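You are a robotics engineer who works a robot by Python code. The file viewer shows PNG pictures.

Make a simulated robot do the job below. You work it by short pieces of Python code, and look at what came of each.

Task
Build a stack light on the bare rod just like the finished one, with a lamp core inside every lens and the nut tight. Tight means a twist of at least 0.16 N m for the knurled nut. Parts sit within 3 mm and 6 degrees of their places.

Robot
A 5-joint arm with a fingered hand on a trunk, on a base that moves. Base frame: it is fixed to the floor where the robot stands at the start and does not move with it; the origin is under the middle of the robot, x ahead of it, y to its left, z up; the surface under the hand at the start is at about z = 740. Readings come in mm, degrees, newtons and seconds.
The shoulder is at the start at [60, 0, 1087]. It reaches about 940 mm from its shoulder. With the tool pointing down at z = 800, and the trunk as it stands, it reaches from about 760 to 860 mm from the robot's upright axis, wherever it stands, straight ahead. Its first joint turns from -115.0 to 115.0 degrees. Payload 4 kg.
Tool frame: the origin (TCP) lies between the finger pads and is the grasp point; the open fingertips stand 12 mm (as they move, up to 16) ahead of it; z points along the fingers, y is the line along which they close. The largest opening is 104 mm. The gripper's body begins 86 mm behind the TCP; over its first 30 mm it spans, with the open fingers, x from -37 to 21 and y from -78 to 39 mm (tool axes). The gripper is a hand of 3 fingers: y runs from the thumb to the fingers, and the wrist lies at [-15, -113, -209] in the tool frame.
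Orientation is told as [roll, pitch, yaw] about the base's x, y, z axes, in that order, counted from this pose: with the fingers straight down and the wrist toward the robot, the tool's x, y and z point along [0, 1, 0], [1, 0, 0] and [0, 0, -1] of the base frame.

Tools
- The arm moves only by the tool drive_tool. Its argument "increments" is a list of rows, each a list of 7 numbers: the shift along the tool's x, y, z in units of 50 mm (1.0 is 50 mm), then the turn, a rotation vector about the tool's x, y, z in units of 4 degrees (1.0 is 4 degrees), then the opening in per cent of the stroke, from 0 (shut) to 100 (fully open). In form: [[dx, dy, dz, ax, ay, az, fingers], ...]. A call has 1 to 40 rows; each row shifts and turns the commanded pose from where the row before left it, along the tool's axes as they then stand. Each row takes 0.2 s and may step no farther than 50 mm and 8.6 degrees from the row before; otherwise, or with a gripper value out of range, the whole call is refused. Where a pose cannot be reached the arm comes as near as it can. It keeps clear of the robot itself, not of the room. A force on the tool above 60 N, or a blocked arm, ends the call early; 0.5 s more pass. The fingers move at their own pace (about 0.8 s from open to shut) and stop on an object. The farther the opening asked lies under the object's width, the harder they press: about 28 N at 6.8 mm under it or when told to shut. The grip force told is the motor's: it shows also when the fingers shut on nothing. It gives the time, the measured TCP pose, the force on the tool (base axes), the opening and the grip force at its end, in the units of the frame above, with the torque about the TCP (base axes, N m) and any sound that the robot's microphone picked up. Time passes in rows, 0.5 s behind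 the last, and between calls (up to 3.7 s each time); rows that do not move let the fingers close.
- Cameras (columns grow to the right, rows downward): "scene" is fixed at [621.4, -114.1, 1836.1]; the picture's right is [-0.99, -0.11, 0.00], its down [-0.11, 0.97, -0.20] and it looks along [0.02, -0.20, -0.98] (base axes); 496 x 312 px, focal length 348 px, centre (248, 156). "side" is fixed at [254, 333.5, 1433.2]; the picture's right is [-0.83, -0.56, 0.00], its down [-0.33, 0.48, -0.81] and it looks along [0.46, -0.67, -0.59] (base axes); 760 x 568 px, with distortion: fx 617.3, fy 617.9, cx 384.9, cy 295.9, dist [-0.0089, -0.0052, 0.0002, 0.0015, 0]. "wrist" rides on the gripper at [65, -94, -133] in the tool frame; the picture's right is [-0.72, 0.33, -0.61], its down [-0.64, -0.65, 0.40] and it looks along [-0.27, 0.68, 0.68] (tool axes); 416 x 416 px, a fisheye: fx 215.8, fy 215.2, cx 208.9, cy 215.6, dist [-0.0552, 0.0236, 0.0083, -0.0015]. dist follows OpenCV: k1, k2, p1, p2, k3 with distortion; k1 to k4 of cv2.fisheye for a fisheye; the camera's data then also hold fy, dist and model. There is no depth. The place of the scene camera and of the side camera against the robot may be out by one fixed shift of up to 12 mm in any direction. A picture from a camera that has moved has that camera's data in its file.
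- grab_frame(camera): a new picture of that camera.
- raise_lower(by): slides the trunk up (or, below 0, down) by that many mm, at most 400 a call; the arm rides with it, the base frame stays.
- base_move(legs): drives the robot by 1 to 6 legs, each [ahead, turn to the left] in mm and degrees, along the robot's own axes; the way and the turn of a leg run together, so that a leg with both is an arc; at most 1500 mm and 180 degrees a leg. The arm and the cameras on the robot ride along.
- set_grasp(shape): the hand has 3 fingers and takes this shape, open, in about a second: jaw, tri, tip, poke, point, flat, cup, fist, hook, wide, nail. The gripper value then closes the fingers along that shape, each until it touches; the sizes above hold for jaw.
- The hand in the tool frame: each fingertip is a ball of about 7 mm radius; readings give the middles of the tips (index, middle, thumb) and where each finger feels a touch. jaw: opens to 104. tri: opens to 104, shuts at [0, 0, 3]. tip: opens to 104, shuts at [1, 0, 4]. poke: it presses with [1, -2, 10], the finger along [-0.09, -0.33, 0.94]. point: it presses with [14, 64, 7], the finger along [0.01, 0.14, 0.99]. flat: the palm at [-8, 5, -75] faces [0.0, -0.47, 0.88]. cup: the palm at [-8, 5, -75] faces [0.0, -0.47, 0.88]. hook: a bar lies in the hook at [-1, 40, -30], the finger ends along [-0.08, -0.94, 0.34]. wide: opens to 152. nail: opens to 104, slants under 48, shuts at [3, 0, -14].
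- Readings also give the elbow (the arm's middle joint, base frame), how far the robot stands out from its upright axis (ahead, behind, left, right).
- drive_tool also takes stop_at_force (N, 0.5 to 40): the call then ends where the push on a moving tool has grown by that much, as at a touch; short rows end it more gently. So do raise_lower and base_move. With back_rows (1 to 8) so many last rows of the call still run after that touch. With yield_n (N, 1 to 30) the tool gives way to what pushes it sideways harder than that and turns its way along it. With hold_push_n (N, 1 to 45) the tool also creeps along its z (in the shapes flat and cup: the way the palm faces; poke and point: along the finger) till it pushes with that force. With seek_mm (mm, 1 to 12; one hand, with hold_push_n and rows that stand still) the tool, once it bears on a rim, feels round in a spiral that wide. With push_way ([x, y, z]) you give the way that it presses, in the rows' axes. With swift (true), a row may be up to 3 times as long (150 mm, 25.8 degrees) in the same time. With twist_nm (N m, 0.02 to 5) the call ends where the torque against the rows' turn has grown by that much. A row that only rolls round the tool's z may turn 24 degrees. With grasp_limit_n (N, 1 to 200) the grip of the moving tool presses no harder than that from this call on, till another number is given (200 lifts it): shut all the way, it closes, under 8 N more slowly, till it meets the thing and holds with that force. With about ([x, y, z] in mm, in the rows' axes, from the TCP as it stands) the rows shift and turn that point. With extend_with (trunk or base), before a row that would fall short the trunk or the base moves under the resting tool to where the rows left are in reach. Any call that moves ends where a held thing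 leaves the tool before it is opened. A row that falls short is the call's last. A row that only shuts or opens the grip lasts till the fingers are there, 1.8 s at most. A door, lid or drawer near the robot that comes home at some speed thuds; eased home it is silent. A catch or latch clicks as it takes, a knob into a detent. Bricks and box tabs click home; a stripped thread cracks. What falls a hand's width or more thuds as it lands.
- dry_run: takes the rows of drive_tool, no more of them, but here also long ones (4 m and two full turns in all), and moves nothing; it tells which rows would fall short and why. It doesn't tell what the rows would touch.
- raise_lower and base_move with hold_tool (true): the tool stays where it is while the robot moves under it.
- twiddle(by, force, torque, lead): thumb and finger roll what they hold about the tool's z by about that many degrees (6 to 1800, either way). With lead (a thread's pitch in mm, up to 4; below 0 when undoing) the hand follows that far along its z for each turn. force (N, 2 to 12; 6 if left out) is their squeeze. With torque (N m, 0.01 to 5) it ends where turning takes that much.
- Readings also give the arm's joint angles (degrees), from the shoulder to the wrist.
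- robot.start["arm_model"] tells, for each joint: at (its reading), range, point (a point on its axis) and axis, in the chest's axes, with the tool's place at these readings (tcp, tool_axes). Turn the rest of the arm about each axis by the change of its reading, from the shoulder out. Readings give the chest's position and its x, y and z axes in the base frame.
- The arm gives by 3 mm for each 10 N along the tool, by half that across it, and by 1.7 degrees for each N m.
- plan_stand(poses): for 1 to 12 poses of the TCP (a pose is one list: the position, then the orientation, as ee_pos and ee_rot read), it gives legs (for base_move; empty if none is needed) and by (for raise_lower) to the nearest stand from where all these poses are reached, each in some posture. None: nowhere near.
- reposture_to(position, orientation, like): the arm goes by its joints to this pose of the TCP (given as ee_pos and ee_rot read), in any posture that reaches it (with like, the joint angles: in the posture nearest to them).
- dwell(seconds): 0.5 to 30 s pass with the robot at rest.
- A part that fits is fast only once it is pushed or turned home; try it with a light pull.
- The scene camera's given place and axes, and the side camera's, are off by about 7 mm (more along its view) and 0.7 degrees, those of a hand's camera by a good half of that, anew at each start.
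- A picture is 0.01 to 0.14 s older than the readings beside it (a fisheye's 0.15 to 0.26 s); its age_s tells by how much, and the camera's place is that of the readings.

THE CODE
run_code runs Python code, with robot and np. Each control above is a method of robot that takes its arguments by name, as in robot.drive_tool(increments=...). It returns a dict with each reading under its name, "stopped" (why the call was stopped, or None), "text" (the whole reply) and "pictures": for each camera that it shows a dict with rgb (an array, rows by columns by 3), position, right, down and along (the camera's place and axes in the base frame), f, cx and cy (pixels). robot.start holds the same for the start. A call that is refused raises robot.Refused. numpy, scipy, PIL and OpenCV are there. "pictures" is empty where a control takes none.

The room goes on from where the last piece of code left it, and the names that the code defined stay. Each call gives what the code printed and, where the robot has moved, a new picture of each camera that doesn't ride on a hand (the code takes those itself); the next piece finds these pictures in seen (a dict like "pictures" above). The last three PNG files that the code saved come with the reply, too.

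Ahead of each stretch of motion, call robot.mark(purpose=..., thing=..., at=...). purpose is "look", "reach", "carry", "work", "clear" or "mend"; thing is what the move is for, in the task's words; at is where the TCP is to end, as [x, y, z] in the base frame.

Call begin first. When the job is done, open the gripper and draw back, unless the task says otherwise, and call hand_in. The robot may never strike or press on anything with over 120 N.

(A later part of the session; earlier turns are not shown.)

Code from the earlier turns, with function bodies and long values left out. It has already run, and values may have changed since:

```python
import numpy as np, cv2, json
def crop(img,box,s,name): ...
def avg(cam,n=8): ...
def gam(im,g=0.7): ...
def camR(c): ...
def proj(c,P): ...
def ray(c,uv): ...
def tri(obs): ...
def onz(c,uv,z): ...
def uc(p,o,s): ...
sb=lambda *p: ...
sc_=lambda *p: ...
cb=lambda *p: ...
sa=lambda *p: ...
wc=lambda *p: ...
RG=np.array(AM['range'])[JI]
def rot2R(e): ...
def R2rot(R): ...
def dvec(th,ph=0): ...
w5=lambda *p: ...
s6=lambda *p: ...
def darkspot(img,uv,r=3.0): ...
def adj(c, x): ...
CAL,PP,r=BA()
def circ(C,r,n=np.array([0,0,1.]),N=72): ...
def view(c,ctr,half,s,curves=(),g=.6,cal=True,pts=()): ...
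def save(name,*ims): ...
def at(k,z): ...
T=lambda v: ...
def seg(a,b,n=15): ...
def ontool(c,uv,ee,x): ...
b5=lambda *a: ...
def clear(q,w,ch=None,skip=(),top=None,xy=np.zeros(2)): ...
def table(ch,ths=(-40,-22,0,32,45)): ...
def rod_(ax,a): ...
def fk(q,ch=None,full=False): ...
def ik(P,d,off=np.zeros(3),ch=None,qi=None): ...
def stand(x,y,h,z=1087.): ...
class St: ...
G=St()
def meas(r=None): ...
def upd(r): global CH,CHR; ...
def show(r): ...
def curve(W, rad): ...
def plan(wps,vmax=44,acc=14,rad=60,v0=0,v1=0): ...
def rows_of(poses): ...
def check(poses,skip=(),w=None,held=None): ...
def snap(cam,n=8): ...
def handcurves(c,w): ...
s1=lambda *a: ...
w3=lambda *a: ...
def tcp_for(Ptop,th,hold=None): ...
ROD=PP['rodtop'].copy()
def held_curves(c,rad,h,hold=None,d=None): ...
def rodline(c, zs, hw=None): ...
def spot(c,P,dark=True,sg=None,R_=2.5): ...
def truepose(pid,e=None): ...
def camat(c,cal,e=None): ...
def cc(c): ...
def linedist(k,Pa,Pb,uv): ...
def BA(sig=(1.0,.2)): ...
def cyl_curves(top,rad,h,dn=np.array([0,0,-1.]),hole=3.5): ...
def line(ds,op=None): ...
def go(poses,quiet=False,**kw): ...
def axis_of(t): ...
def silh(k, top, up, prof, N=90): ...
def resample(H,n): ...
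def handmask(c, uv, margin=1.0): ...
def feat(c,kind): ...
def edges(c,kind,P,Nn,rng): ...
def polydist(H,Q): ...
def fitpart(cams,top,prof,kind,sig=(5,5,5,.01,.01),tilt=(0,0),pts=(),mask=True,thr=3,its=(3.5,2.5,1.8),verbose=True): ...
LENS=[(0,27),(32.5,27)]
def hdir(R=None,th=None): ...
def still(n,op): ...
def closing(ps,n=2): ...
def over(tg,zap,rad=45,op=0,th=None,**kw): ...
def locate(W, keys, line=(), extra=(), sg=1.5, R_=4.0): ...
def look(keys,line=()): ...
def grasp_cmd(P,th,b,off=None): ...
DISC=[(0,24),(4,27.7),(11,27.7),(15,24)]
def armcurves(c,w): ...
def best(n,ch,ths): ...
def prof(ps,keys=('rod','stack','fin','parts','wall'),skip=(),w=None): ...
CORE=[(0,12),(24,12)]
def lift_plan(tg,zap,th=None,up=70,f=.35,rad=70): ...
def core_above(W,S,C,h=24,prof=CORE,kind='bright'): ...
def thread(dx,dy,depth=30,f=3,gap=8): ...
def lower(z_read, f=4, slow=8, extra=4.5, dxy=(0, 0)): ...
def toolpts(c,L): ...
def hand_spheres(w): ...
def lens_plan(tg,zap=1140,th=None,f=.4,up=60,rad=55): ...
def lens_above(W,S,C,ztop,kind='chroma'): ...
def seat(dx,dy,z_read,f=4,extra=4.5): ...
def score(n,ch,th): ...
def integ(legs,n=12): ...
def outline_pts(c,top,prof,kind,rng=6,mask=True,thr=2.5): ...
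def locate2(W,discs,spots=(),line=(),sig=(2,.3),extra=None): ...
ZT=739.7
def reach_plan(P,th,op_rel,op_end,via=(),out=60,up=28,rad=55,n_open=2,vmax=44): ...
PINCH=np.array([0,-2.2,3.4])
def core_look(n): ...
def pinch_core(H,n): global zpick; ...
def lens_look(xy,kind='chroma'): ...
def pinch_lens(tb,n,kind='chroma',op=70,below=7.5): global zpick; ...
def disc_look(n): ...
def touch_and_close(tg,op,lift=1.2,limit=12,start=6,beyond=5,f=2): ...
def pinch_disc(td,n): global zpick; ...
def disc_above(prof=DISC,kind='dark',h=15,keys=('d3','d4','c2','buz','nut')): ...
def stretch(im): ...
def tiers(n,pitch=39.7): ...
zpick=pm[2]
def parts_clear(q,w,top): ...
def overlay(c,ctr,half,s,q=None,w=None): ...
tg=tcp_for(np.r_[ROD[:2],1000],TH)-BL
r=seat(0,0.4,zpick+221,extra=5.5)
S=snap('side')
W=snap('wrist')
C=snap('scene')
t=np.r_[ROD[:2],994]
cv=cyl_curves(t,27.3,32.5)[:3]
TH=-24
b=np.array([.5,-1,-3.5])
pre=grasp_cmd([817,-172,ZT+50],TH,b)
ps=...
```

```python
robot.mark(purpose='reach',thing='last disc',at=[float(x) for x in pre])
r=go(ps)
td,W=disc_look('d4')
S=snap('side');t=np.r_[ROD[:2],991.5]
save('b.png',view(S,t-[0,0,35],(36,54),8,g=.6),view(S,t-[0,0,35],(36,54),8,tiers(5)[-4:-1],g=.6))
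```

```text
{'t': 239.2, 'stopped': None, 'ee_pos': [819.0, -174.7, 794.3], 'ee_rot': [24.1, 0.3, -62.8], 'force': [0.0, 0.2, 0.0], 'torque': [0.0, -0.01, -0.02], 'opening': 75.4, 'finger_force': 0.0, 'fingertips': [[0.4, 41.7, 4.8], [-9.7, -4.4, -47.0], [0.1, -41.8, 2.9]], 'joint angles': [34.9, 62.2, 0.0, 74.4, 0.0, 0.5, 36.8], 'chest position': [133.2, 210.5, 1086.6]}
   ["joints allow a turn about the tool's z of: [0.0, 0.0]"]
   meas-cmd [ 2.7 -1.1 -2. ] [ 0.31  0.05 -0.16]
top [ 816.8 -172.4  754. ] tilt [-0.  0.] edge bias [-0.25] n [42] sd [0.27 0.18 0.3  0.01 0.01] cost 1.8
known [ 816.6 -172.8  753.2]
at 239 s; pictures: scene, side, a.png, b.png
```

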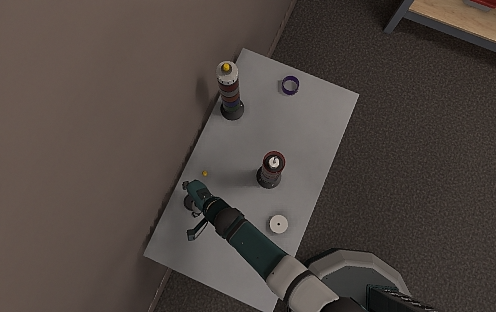

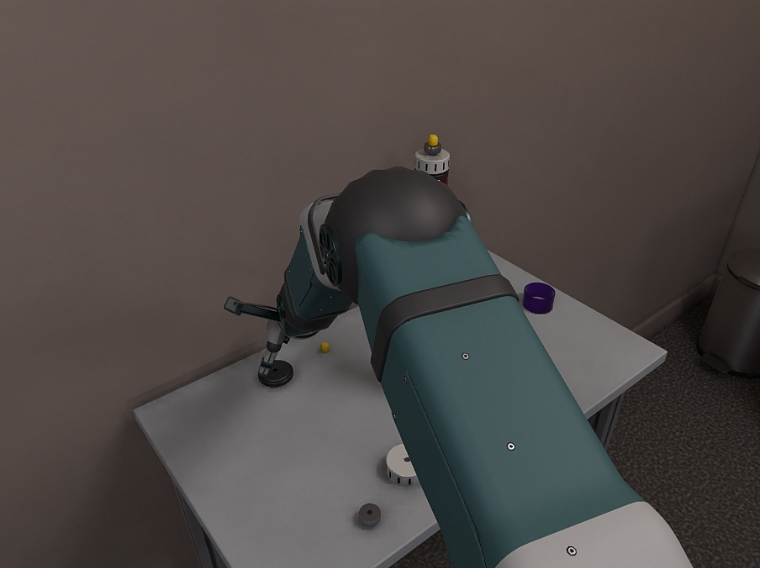

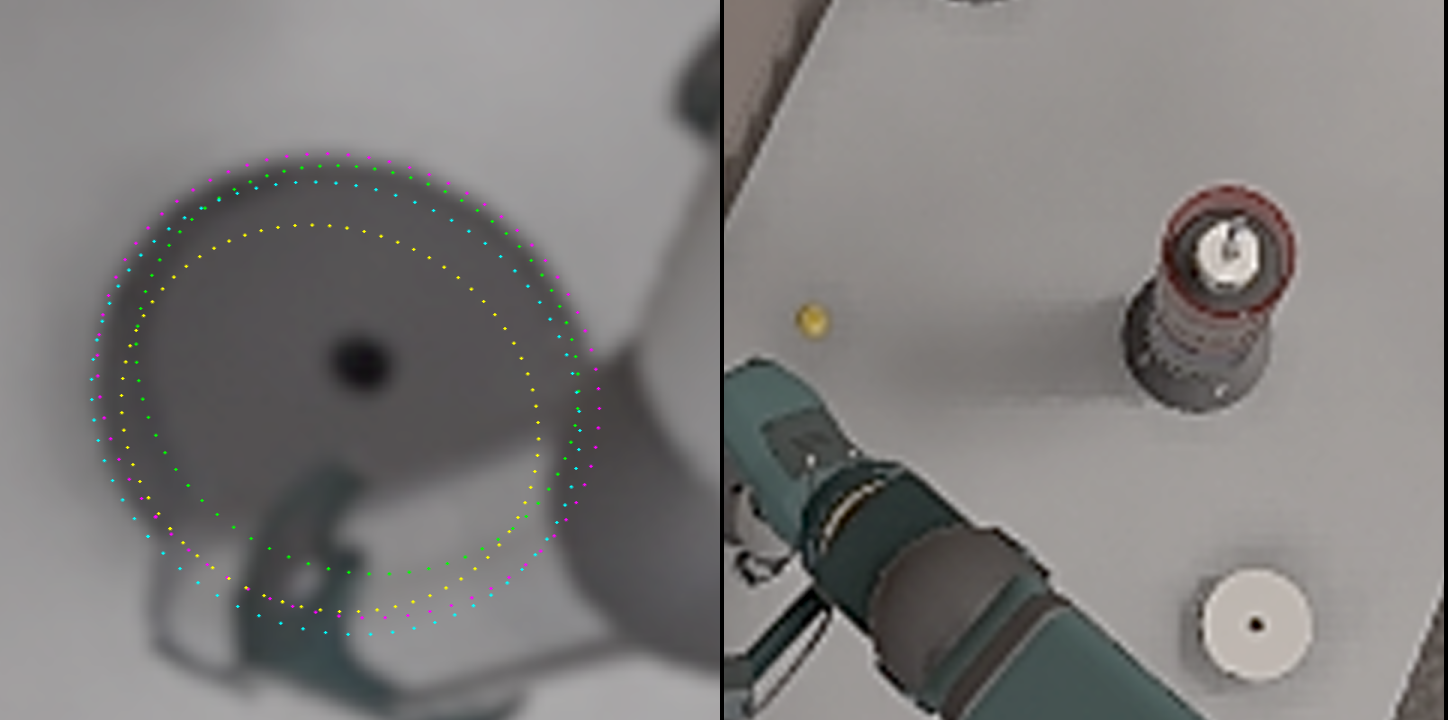

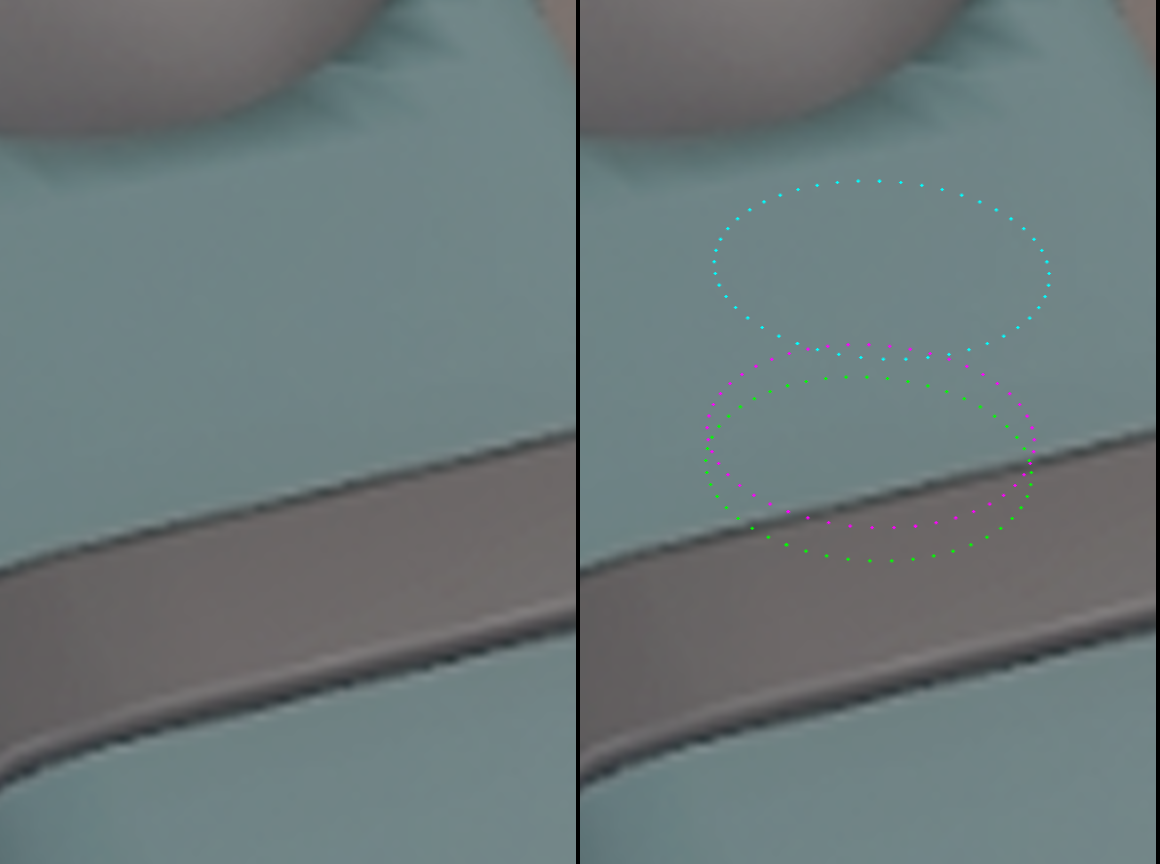

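```python
robot.mark(purpose='reach',thing='last disc',at=[float(td[0]),float(td[1]),float(ZT+13)])
pinch_disc(td,'d4')
b=np.array([1.5,-1.8,-3.5])
tg=tcp_for(ROD+[0,0,27],TH)-b
ps=lift_plan(tg,1120,f=.35,up=90,rad=70)
check(ps,w=50,held=(28,14))
```

```text
meas-cmd [ 2.2 -0.6 -2.8] [ 0.31  0.05 -0.06]
{'t': 244.1, 'stopped': None, 'ee_pos': [815.0, -174.6, 752.5], 'ee_rot': [24.1, 0.3, -62.8], 'force': [-0.3, 0.2, 0.2], 'torque': [-0.02, 0.01, 0.05], 'opening': 47.8, 'finger_force': 12.1, 'fingertips': [[-0.1, 28.4, 4.2], [-9.0, -3.8, -55.7], [0.1, -34.6, 3.3]], 'joint angles': [35.0, 67.2, 0.0, 72.5, 0.0, -2.6, 36.7], 'chest position': [133.1, 210.6, 1086.6]}
   ['mean force: [0.14, 0.18, 0.68]', 'touch: [[-1.1, 25.2, 3.2], -, [-0.6, -30.4, 3.4]]', "joints allow a turn about the tool's z of: [0.0, 0.0]", 'a touch in row 6; it went on from row 8']
top [ 816.1 -169.2  755.4] tilt [-0. -0.] edge bias [-0.38] n [39] sd [0.22 0.19 0.3  0.01 0.01] cost 2.1
hold: seen [ 4.3 -4.3 -1.2] from tips [ 2.6 -3.1 -2. ]
16 rows {'rod': (27, 15), 'fin': (193, 13), 'wall': (54, 1), 'stack': (75, 15), 'parts': (50, 0), 'held-rod': (11, 15), 'held-fin': (196, 13)} maxrot 0.83
at 244 s; pictures: scene, side, c.png
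```

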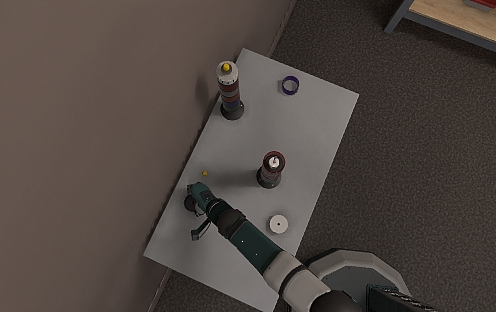

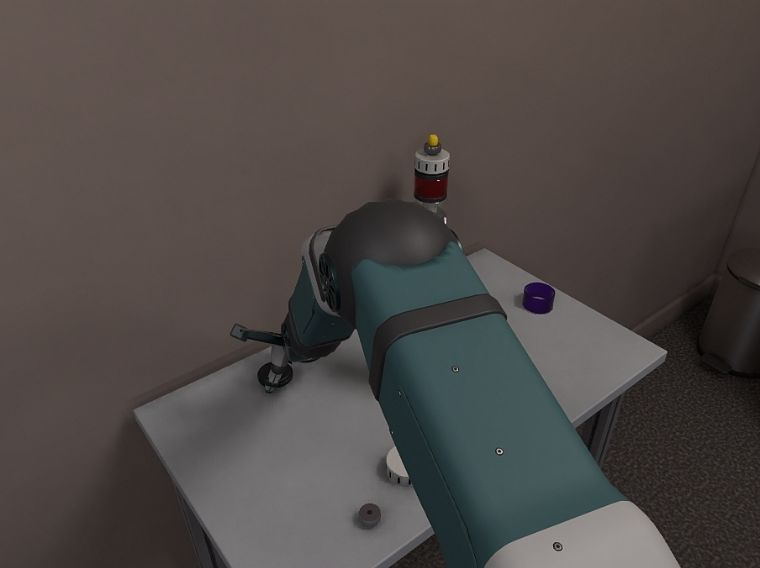

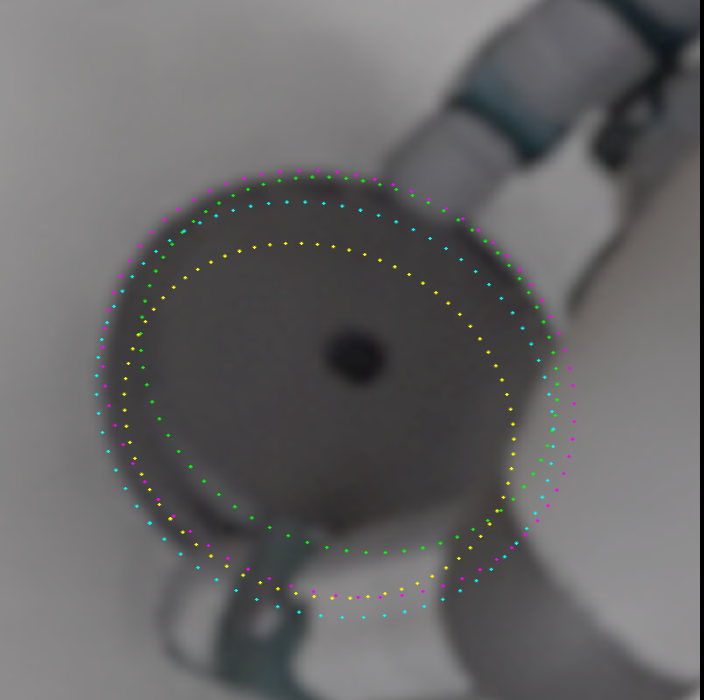

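```python
robot.mark(purpose='carry',thing='last disc onto the rod',at=[float(x) for x in tg])
r=go(ps)
W,S,C=disc_above(keys=('buz','nut'))
```

```text
{'t': 247.8, 'stopped': None, 'ee_pos': [587.0, -283.0, 1074.0], 'ee_rot': [23.9, 0.2, -82.9], 'force': [-0.1, -0.7, 0.2], 'torque': [-0.04, 0.0, -0.02], 'opening': 47.4, 'finger_force': 11.9, 'fingertips': [[-0.7, 29.3, 4.1], [-9.0, -3.1, -58.7], [-0.6, -35.1, 2.7]], 'joint angles': [55.2, 20.6, 0.0, 97.0, 0.0, 19.4, 36.5], 'chest position': [133.1, 210.5, 1086.6]}
   ['touch: [[-0.1, 24.3, 3.3], -, [0.5, -28.7, 2.4]]', "joints allow a turn about the tool's z of: [0.0, 0.0]"]
   meas-cmd [ 3.8 -0.2 -3.2] [0.19 0.12 0.17]
pose 26 err [-0.27  0.4   0.07  0.05  0.03  0.01] true-cmd [ 3.5  0.2 -3.2] ['buz'] 0 res [0.  0.1]
guess-rod [ 2.   1.9 27.3]
['wrist'] tilt [ 0.4 -0.2] top-rod [ 0.6 -0.6 27.3] bottom-rod [ 0.5 -0.6 12.3] [29]
['side'] tilt [ 3.9 -2.3] top-rod [ 0.6  1.2 27.4] bottom-rod [-0.4  1.8 12.4] [39]
['scene'] tilt [-0.1  0.1] top-rod [ 0.4  0.1 27.4] bottom-rod [ 0.5  0.  12.4] [29]
['wrist', 'side', 'scene'] tilt [0.5 0.7] top-rod [ 1.  -0.1 27.7] bottom-rod [ 0.9 -0.3 12.7] [31, 38, 31]
at 248 s; pictures: scene, side, a.png
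```

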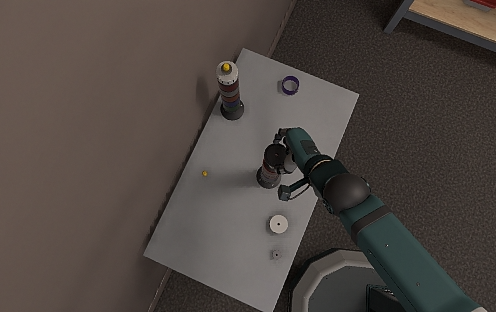

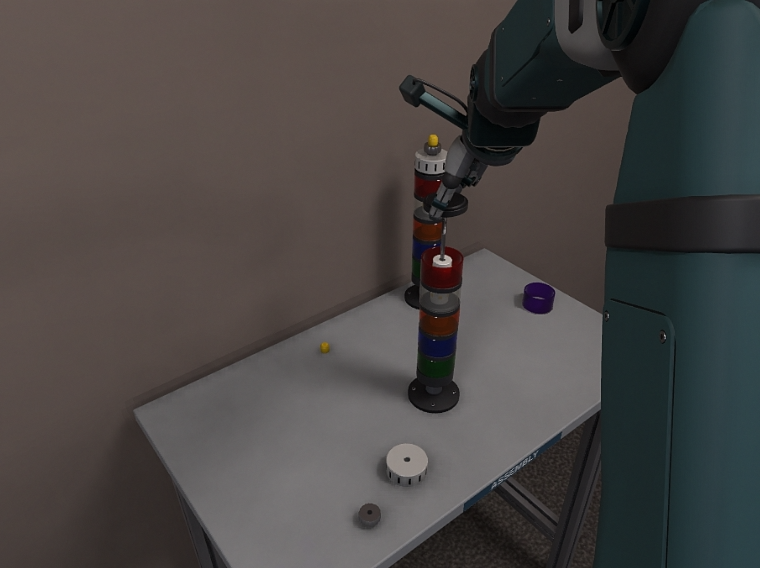

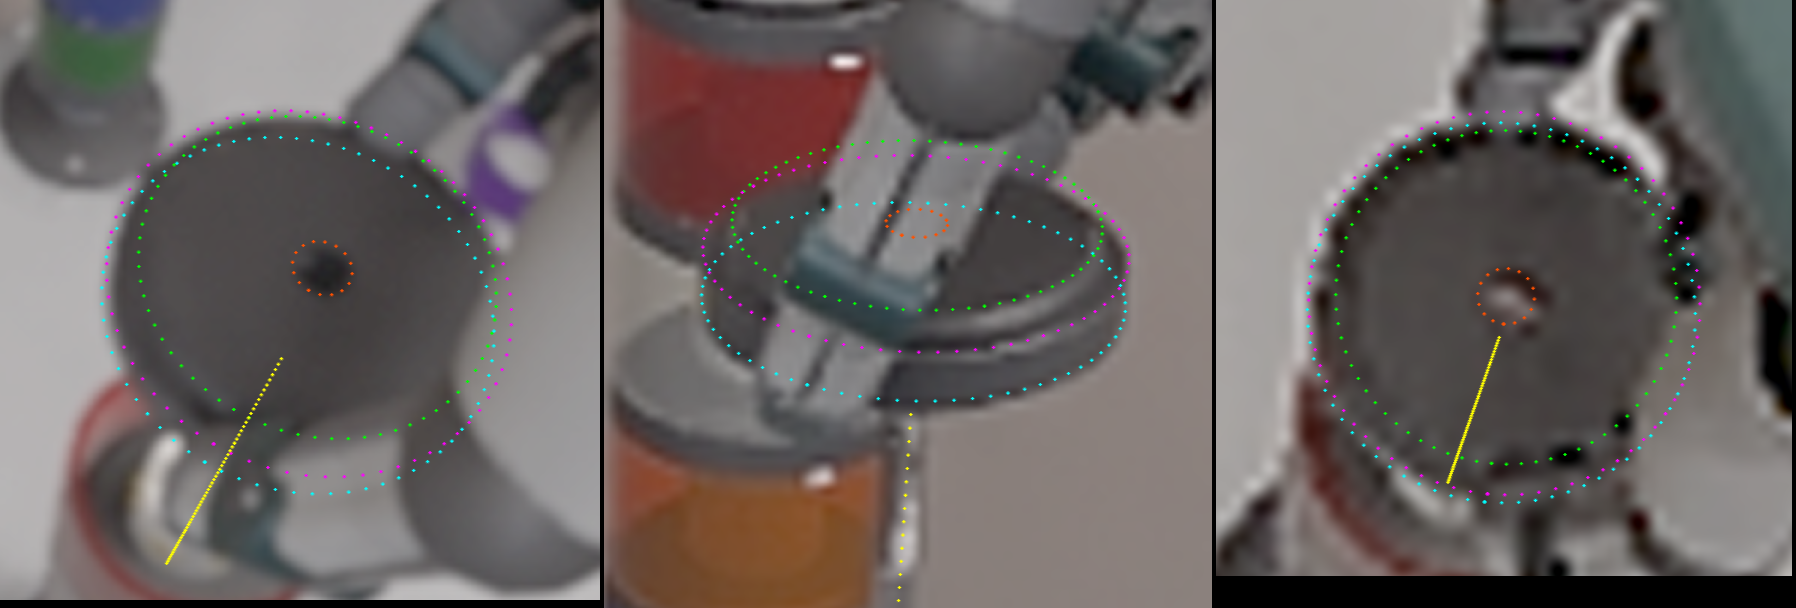

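```python
robot.mark(purpose='carry',thing='last disc down onto the red lens',at=[586.,-283.,float(zpick+248)])
ok=thread(0.3,0.3,30)
if ok:
    r=lower(zpick+248,f=4)
    S=snap('side');W=snap('wrist');t=np.r_[ROD[:2],1004]
    save('a.png',view(S,t-[0,0,25],(36,50),8,g=.6),view(S,t-[0,0,25],(36,50),8,tiers(5)[-3:],g=.6),view(W,t-[0,0,5],55,6,g=.6))
```

```text
{'t': 249.7, 'stopped': None, 'ee_pos': [585.2, -284.7, 1045.3], 'ee_rot': [23.8, 0.2, -82.9], 'force': [0.9, 0.2, 0.2], 'torque': [-0.01, 0.01, -0.01], 'opening': 47.4, 'finger_force': 11.9, 'fingertips': [[0.0, 28.7, 3.7], [-9.0, -3.1, -58.7], [-0.6, -35.1, 2.7]], 'joint angles': [55.2, 22.6, 0.0, 99.1, 0.0, 15.4, 36.4], 'chest position': [133.1, 210.4, 1086.6]}
   ['touch: [[-0.4, 25.2, 4.6], -, [0.0, -30.1, 3.0]]', "joints allow a turn about the tool's z of: [0.0, 0.0]"]
   meas-cmd [ 1.7 -2.2 -1.9] [0.17 0.22 0.13]
{'t': 250.9, 'stopped': None, 'ee_pos': [587.6, -284.3, 1008.1], 'ee_rot': [23.9, 0.2, -82.9], 'force': [0.3, -0.1, -0.5], 'torque': [-0.01, 0.05, -0.03], 'opening': 47.3, 'finger_force': 11.9, 'fingertips': [[0.0, 28.7, 3.7], [-9.0, -3.1, -58.7], [-0.6, -35.1, 2.7]], 'joint angles': [55.1, 25.5, 0.0, 101.4, 0.0, 10.2, 36.5], 'chest position': [133.1, 210.5, 1086.6]}
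   ['touch: [[-0.9, 25.6, 4.0], -, [0.3, -28.5, 2.5]]', "joints allow a turn about the tool's z of: [0.0, 0.0]"]
   meas-cmd [ 4.1 -1.8 -2.3] [0.19 0.12 0.12]
{'t': 252.8, 'stopped': "stopped in row 7: the force on the tool changed by as much as was asked; the commanded pose now lies on the row's line, as far along as the tool got", 'ee_pos': [585.9, -283.8, 1000.3], 'ee_rot': [23.9, 0.2, -82.7], 'force': [0.0, 0.3, 1.5], 'torque': [-0.03, 0.0, 0.02], 'opening': 44.1, 'finger_force': 11.8, 'fingertips': [[0.0, 26.4, 4.4], [-9.0, -3.1, -58.7], [0.2, -33.5, 3.7]], 'joint angles': [55.2, 26.2, 0.0, 101.8, 0.0, 9.1, 36.4], 'chest position': [133.0, 210.7, 1086.6]}
   ['touch: [[0.1, 25.2, 3.9], -, [-0.5, -29.5, 2.9]]', "joints allow a turn about the tool's z of: [0.0, 0.0]", "stopped in row 7: the force on the tool changed by as much as was asked; the commanded pose now lies on the row's line, as far along as the tool got"]
   meas-cmd [ 4.1 -1.8 -2.3] [0.19 0.12 0.43]
   seated at 1000.3 expected 1000.5
at 253 s; pictures: scene, side, a.png
```

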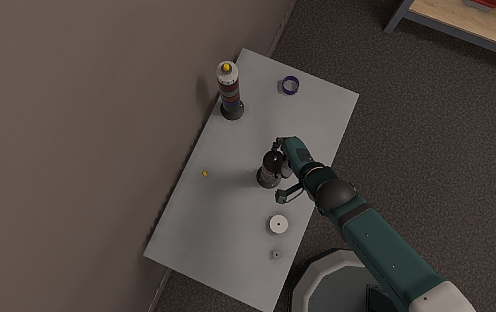

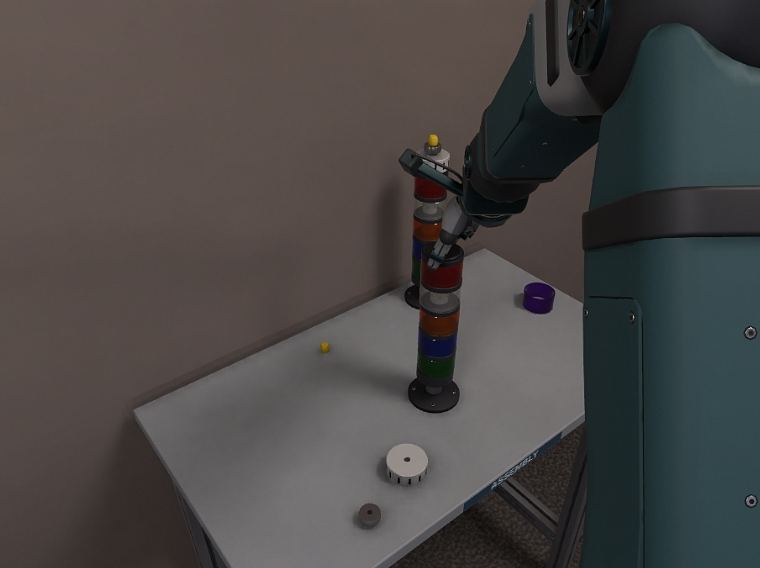

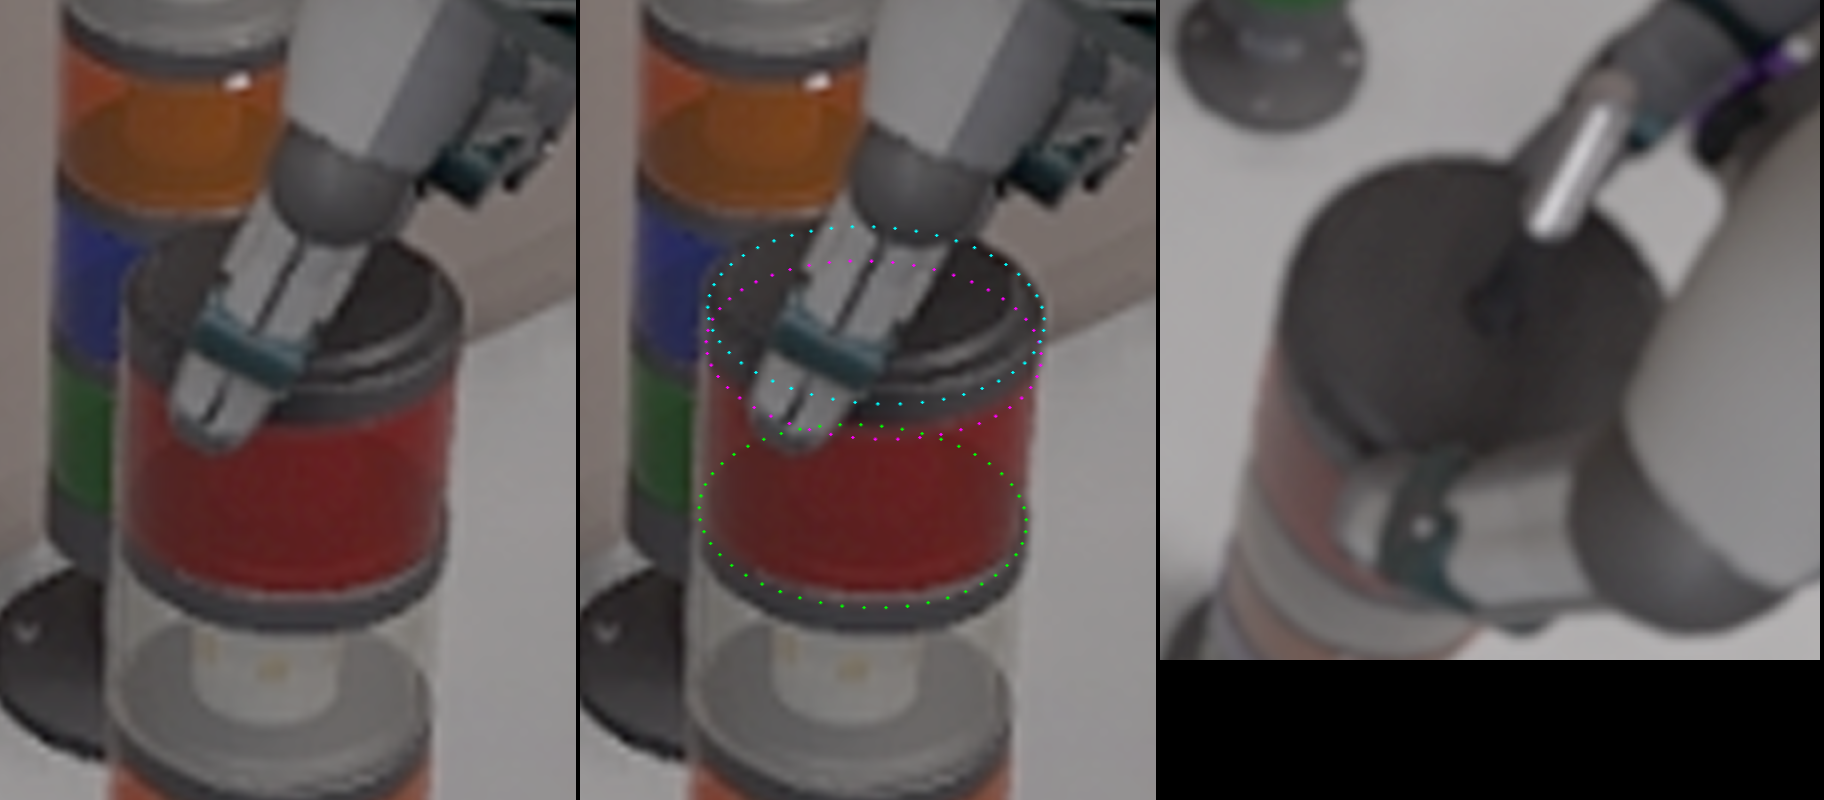

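```python
G.top=1004
print(DISC,LENS,CORE)
S=snap('side',16);C=snap('scene',16)
BUZ=[(0,27.5),(23,27.5)]
tb,_=fitpart([S,C],at('buz',ZT+22),BUZ,'bright',sig=(4,4,2,.01,.01),mask=False,thr=2)
fin=PP['fin']
save('a.png',view(S,tb-[0,0,11],(30,30),12,g=.7),view(S,np.r_[fin[:2],1025],(28,34),12,g=.7),view(S,at('nut',748),(18,18),16,g=.6))
save('b.png',view(S,tb-[0,0,11],(30,30),12,cyl_curves(tb,27.5,23)[:3],g=.7),view(S,at('cap',748),(14,14),20,g=.7),view(C,at('nut',755),10,24,g=.6),view(C,np.r_[fin[:2],1040],16,16,g=.7))
```

```text
[(0, 24), (4, 27.7), (11, 27.7), (15, 24)] [(0, 27), (32.5, 27)] [(0, 12), (24, 12)]
top [ 542.7 -134.4  762.3] tilt [ 0. -0.] edge bias [-0.   -0.04] n [52, 80] sd [0.19 0.23 0.49 0.01 0.01] cost 12.2
at 253 s; pictures: a.png
```

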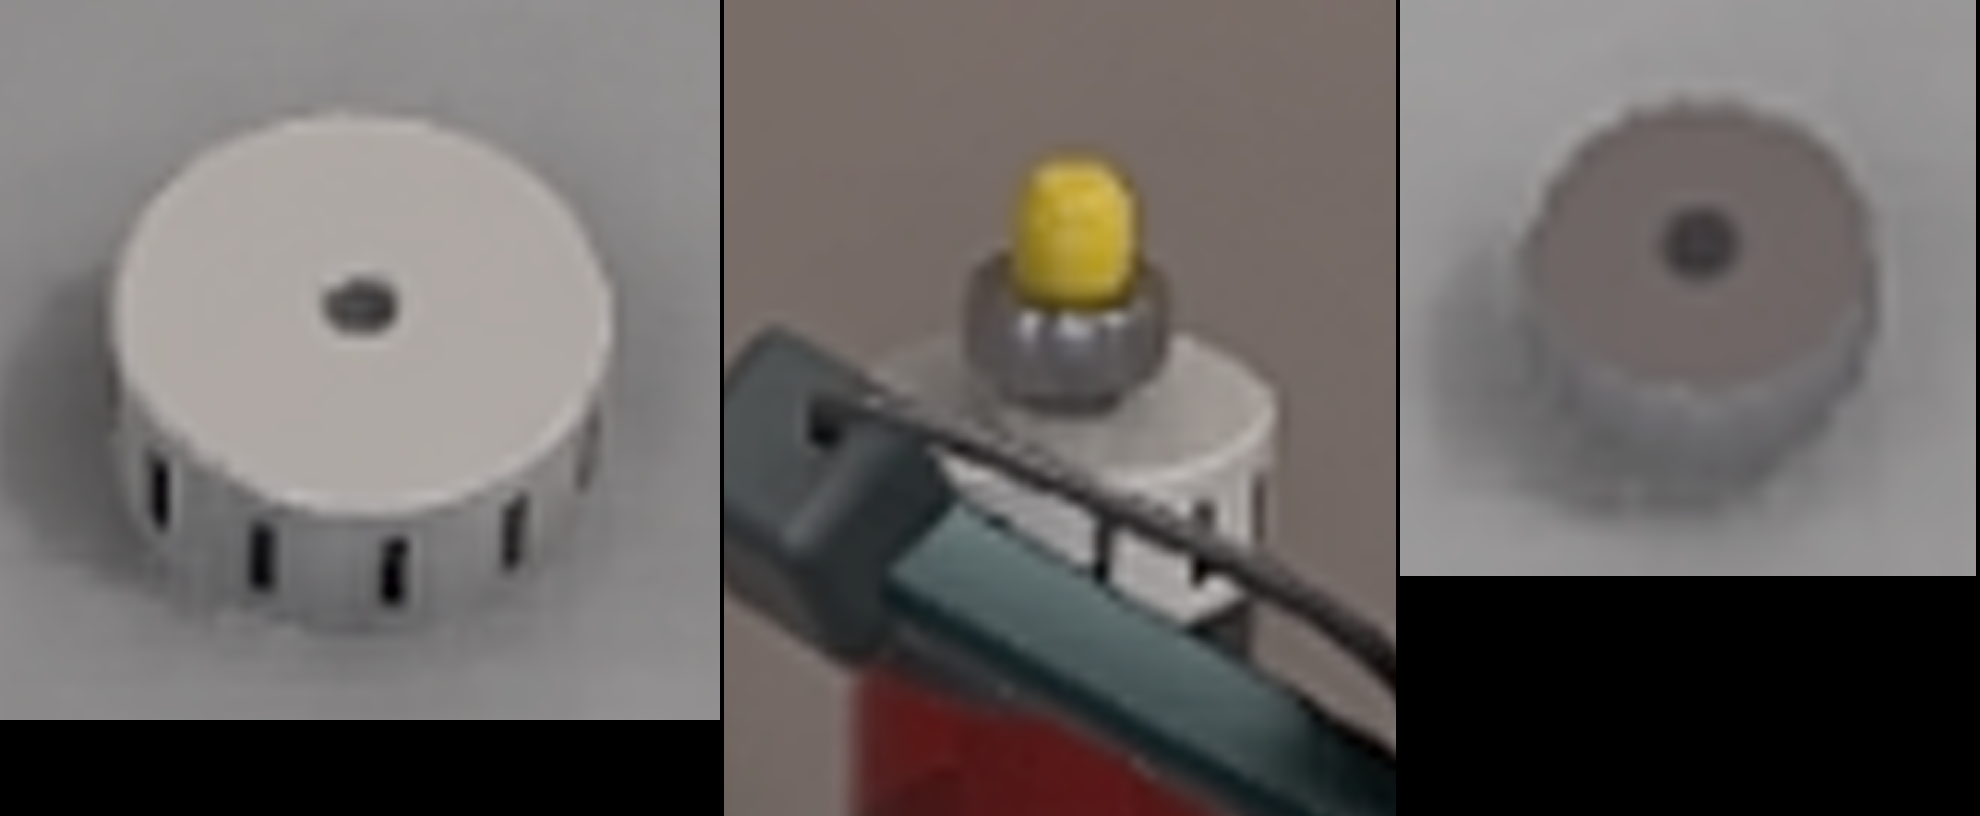

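```python
TB=tb.copy()
b=np.array([1.5,-1,-3.])
for th in (-24,-18,-12):
    for z in (ZT+14,ZT+60):
        p_,R_,q,e=ik(np.r_[TB[:2],z],dvec(th),off=PINCH);print(th,z,q.round(1),round(e,2),{k:round(v) for k,v in clear(q,75,skip=G.gone|{'buz'},top=G.top).items()})
print(RG)
pre=grasp_cmd(np.r_[TB[:2],ZT+58],TH,b)
ps=reach_plan(pre,TH,74,72,via=[(np.r_[pre[0]-12,pre[1]-12,950],TH,72)],out=62,up=26,rad=55)
check(ps);prof(ps)
print(robot.dry_run(increments=rows_of(ps))['text'])
```

```text
-24 753.7 [ 49.4  47.  127.5 -37.6  36.5] 0.0 {'rod': 96, 'fin': 322, 'wall': 322, 'stack': 71, 'parts': 30}
-24 799.7 [ 49.4  38.6 130.5 -32.2  36.5] 0.0 {'rod': 96, 'fin': 322, 'wall': 322, 'stack': 71, 'parts': 50}
-18 753.7 [ 49.   45.8 125.9 -32.3  28.4] 0.0 {'rod': 96, 'fin': 321, 'wall': 318, 'stack': 71, 'parts': 32}
-18 799.7 [ 49.   37.6 128.6 -26.8  28.4] 0.0 {'rod': 96, 'fin': 321, 'wall': 318, 'stack': 71, 'parts': 52}
-12 753.7 [ 48.5  45.  124.4 -28.1  19.4] 0.0 {'rod': 97, 'fin': 321, 'wall': 313, 'stack': 72, 'parts': 35}
-12 799.7 [ 48.5  37.1 126.9 -22.6  19.4] 0.0 {'rod': 97, 'fin': 321, 'wall': 313, 'stack': 72, 'parts': 54}
[[-112.  112.]
 [ -18.  155.]
 [   2.  147.]
 [-115.  115.]
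 [-172.  172.]]
13 rows {'rod': (9, 0), 'fin': (176, 1), 'wall': (237, 1), 'stack': (5, 0), 'parts': (34, 12)} maxrot 0.62
[ 582. -282. 1003.] -24 74 {'rod': 9, 'stack': 5}
[ 582. -282. 1003.] -24 74 {'rod': 9, 'stack': 5}
[ 576. -283. 1005.] -24 74 {'rod': 19, 'stack': 10}
[ 556. -284. 1013.] -24 74 {'rod': 38, 'stack': 18}
[ 528. -269. 1015.] -24 74 {'stack': 29}
[ 524. -231.  996.] -24 73 {'stack': 22}
[ 526. -194.  975.] -24 73 {'stack': 33}
[ 528. -162.  947.] -24 72 {}
[ 532. -145.  908.] -24 72 {}
[ 535. -141.  865.] -24 72 {}
[ 538. -138.  831.] -24 72 {}
[ 540. -136.  811.] -24 72 {'parts': 41}
[ 540. -136.  804.] -24 72 {'parts': 34}
every row is in reach
fingertips at the last pose, as now bent (base frame): [[551.0, -163.0, 798.0], [512.0, -142.0, 852.0], [537.0, -105.0, 799.0]]
at 253 s; pictures: scene, side
```

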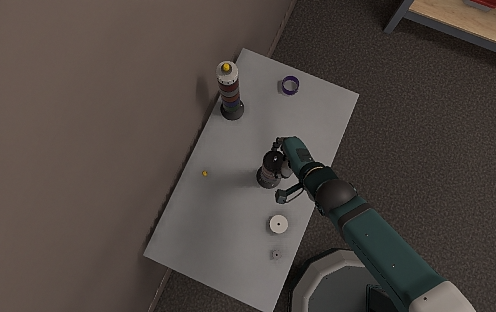

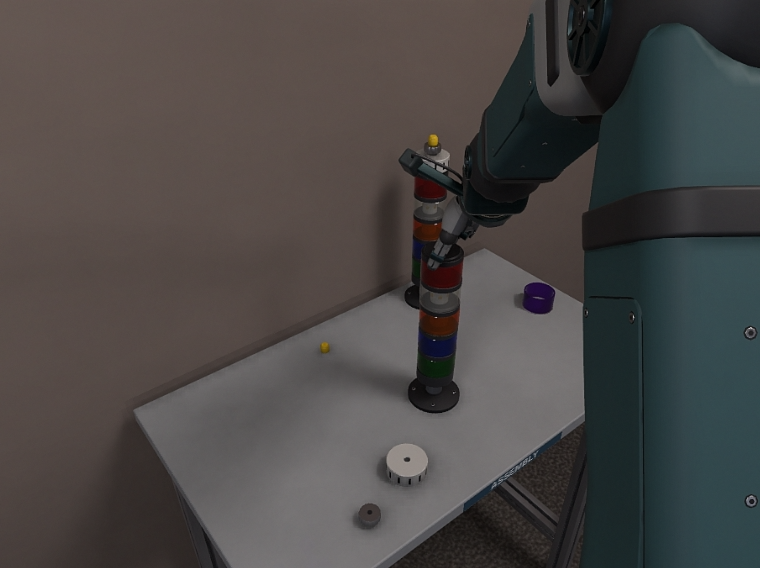

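```python
robot.mark(purpose='reach',thing='buzzer',at=[float(x) for x in pre])
r=go(ps)
W=snap('wrist');S=snap('side')
tw,_=fitpart([W],TB+[0,0,.7],BUZ,'bright',sig=(5,5,.3,.01,.01),its=(5,3,2),thr=2)
u=spot(W,tw,sg=2,R_=6);print('hole',None if u is None else onz(cc(W),u,tw[2]).round(1),'fixed cams',TB.round(1))
save('a.png',view(W,(208,208),208,1.9,g=.6),view(W,tw-[0,0,8],50,7,cyl_curves(tw,27.5,23)[:3],g=.7))
```

```text
{'t': 256.6, 'stopped': None, 'ee_pos': [543.3, -138.1, 801.0], 'ee_rot': [23.8, 0.3, -77.1], 'force': [0.6, 0.0, 0.4], 'torque': [0.0, -0.01, 0.04], 'opening': 75.4, 'finger_force': 0.1, 'fingertips': [[-0.6, 44.6, 4.5], [-9.1, -3.2, -48.6], [-0.1, -46.4, 3.2]], 'joint angles': [49.3, 38.8, 0.0, 129.8, 0.0, -31.5, 36.6], 'chest position': [133.1, 210.4, 1086.6]}
   ["joints allow a turn about the tool's z of: [0.0, 0.0]"]
   meas-cmd [ 3.  -2.2 -2.8] [0.25 0.26 0.11]
top [ 544.5 -133.4  763. ] tilt [0. 0.] edge bias [-0.19] n [34] sd [0.34 0.33 0.3  0.01 0.01] cost 6.1
hole [ 544.4 -133.2  763. ] fixed cams [ 542.7 -134.4  762.3]
at 257 s; pictures: scene, side, a.png
```

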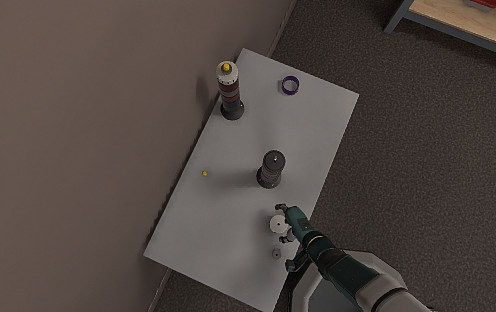

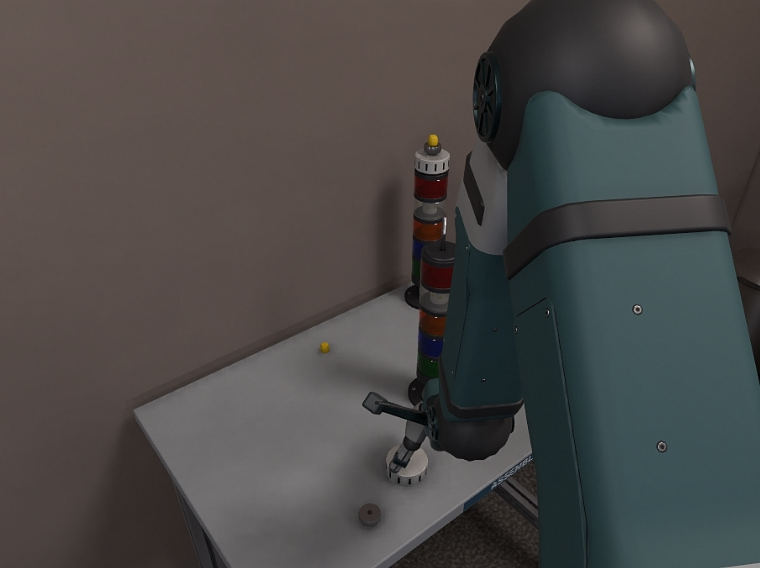

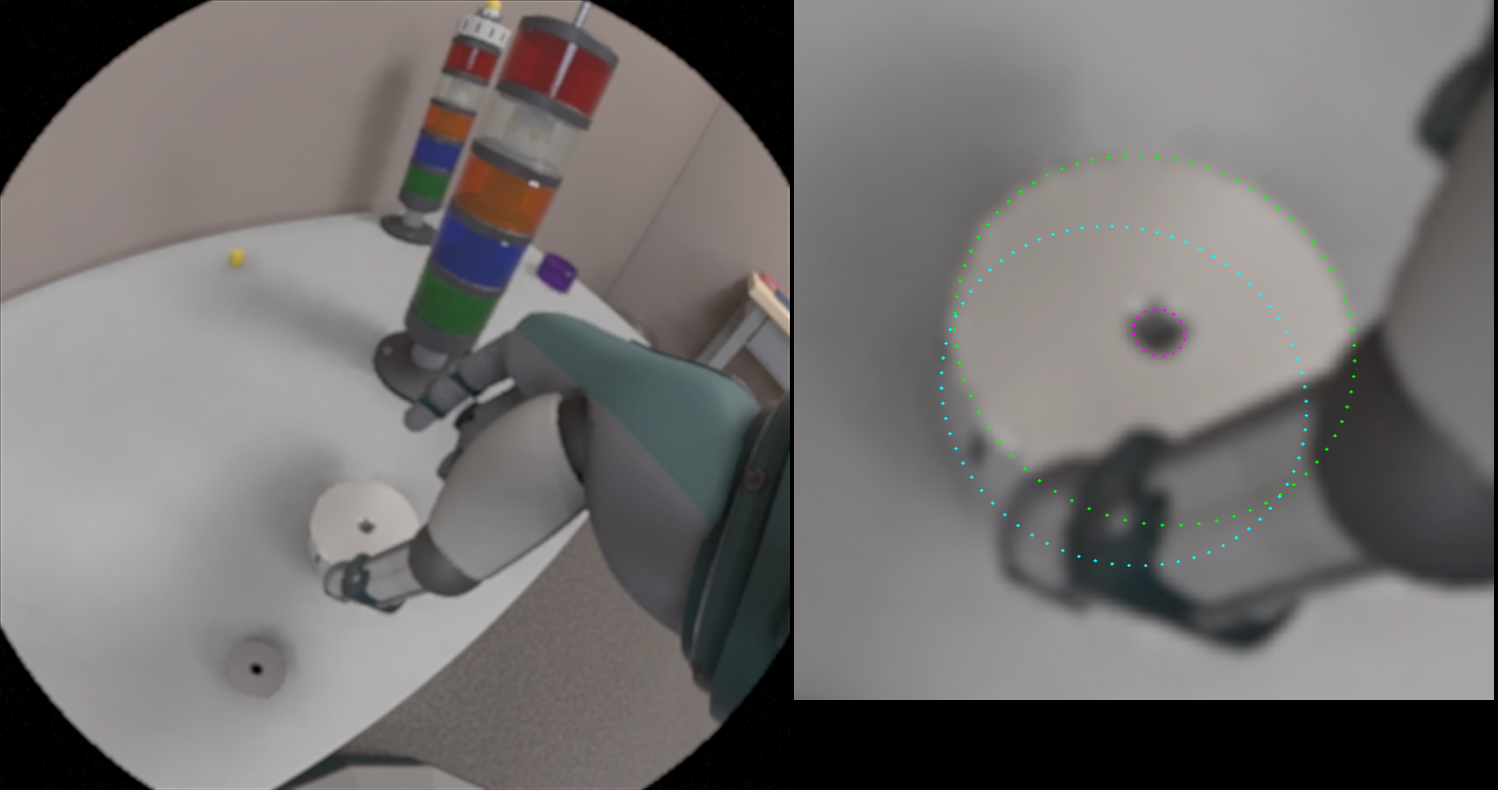

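```python
Wnut=W
tbz=np.r_[(tw[:2]*.7+TB[:2]*.3),763.]
b_=meas()[0]-G.p;tg=grasp_cmd(tbz-[0,0,7.5],G.th,b_,off=np.array([0,-2.6,3.4]))
robot.mark(purpose='reach',thing='buzzer',at=[float(x) for x in tg])
ps=plan([(tg+[0,0,20],G.th,70),(tg,G.th,70)],acc=10)
r=go(closing(ps),grasp_limit_n=12)
W=snap('wrist');pm,Rm=meas();zpick=pm[2];G.gone.add('buz');G.op=0
ft=np.array(r['fingertips']);c=(ft[0]+ft[2])/2-dvec(G.th)*(tbz[2]-pm[2]+dvec(G.th)@(ft[0]+ft[2])/2)
u=spot(W,tbz,sg=2,R_=8);v=Rm.T@(onz(cc(W),u,tbz[2])-pm);print('hold seen',v.round(1),'tips',c.round(1));G.hold=(v+c)/2
hn=at('nut',756);un=spot(Wnut,hn,sg=2,R_=8);print('nut hole',onz(cc(Wnut),un,756).round(1),'cam',np.round(cc(Wnut)['position']))
save('a.png',view(W,tbz-[0,0,8],55,7,cyl_curves(pm+Rm@v,27.5,23)[:3],g=.7),view(Wnut,hn,24,16,g=.7))
```

```text
{'t': 259.8, 'stopped': None, 'ee_pos': [543.9, -135.1, 758.8], 'ee_rot': [24.0, 0.5, -77.0], 'force': [-0.3, 0.7, 0.2], 'torque': [0.0, -0.02, -0.01], 'opening': 48.8, 'finger_force': 12.4, 'fingertips': [[0.9, 31.7, 3.9], [-9.6, -4.3, -55.0], [0.7, -31.8, 2.7]], 'joint angles': [49.2, 46.4, 0.0, 127.5, 0.0, -36.7, 36.7], 'chest position': [133.1, 210.5, 1086.6]}
   ['mean force: [-0.02, -0.04, 0.16]', 'touch: [[-0.4, 27.5, 4.6], -, [0.7, -27.9, 3.1]]', "joints allow a turn about the tool's z of: [0.0, 0.0]"]
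   meas-cmd [ 3.7 -0.8 -2.6] [0.49 0.11 0.09]
hold seen [ 2.4 -1.2 -3.5] tips [ 3.6 -0.1 -3. ]
nut hole [541.4 -43.9 756. ] cam [530. -46. 947.]
at 260 s; pictures: scene, side, a.png
```

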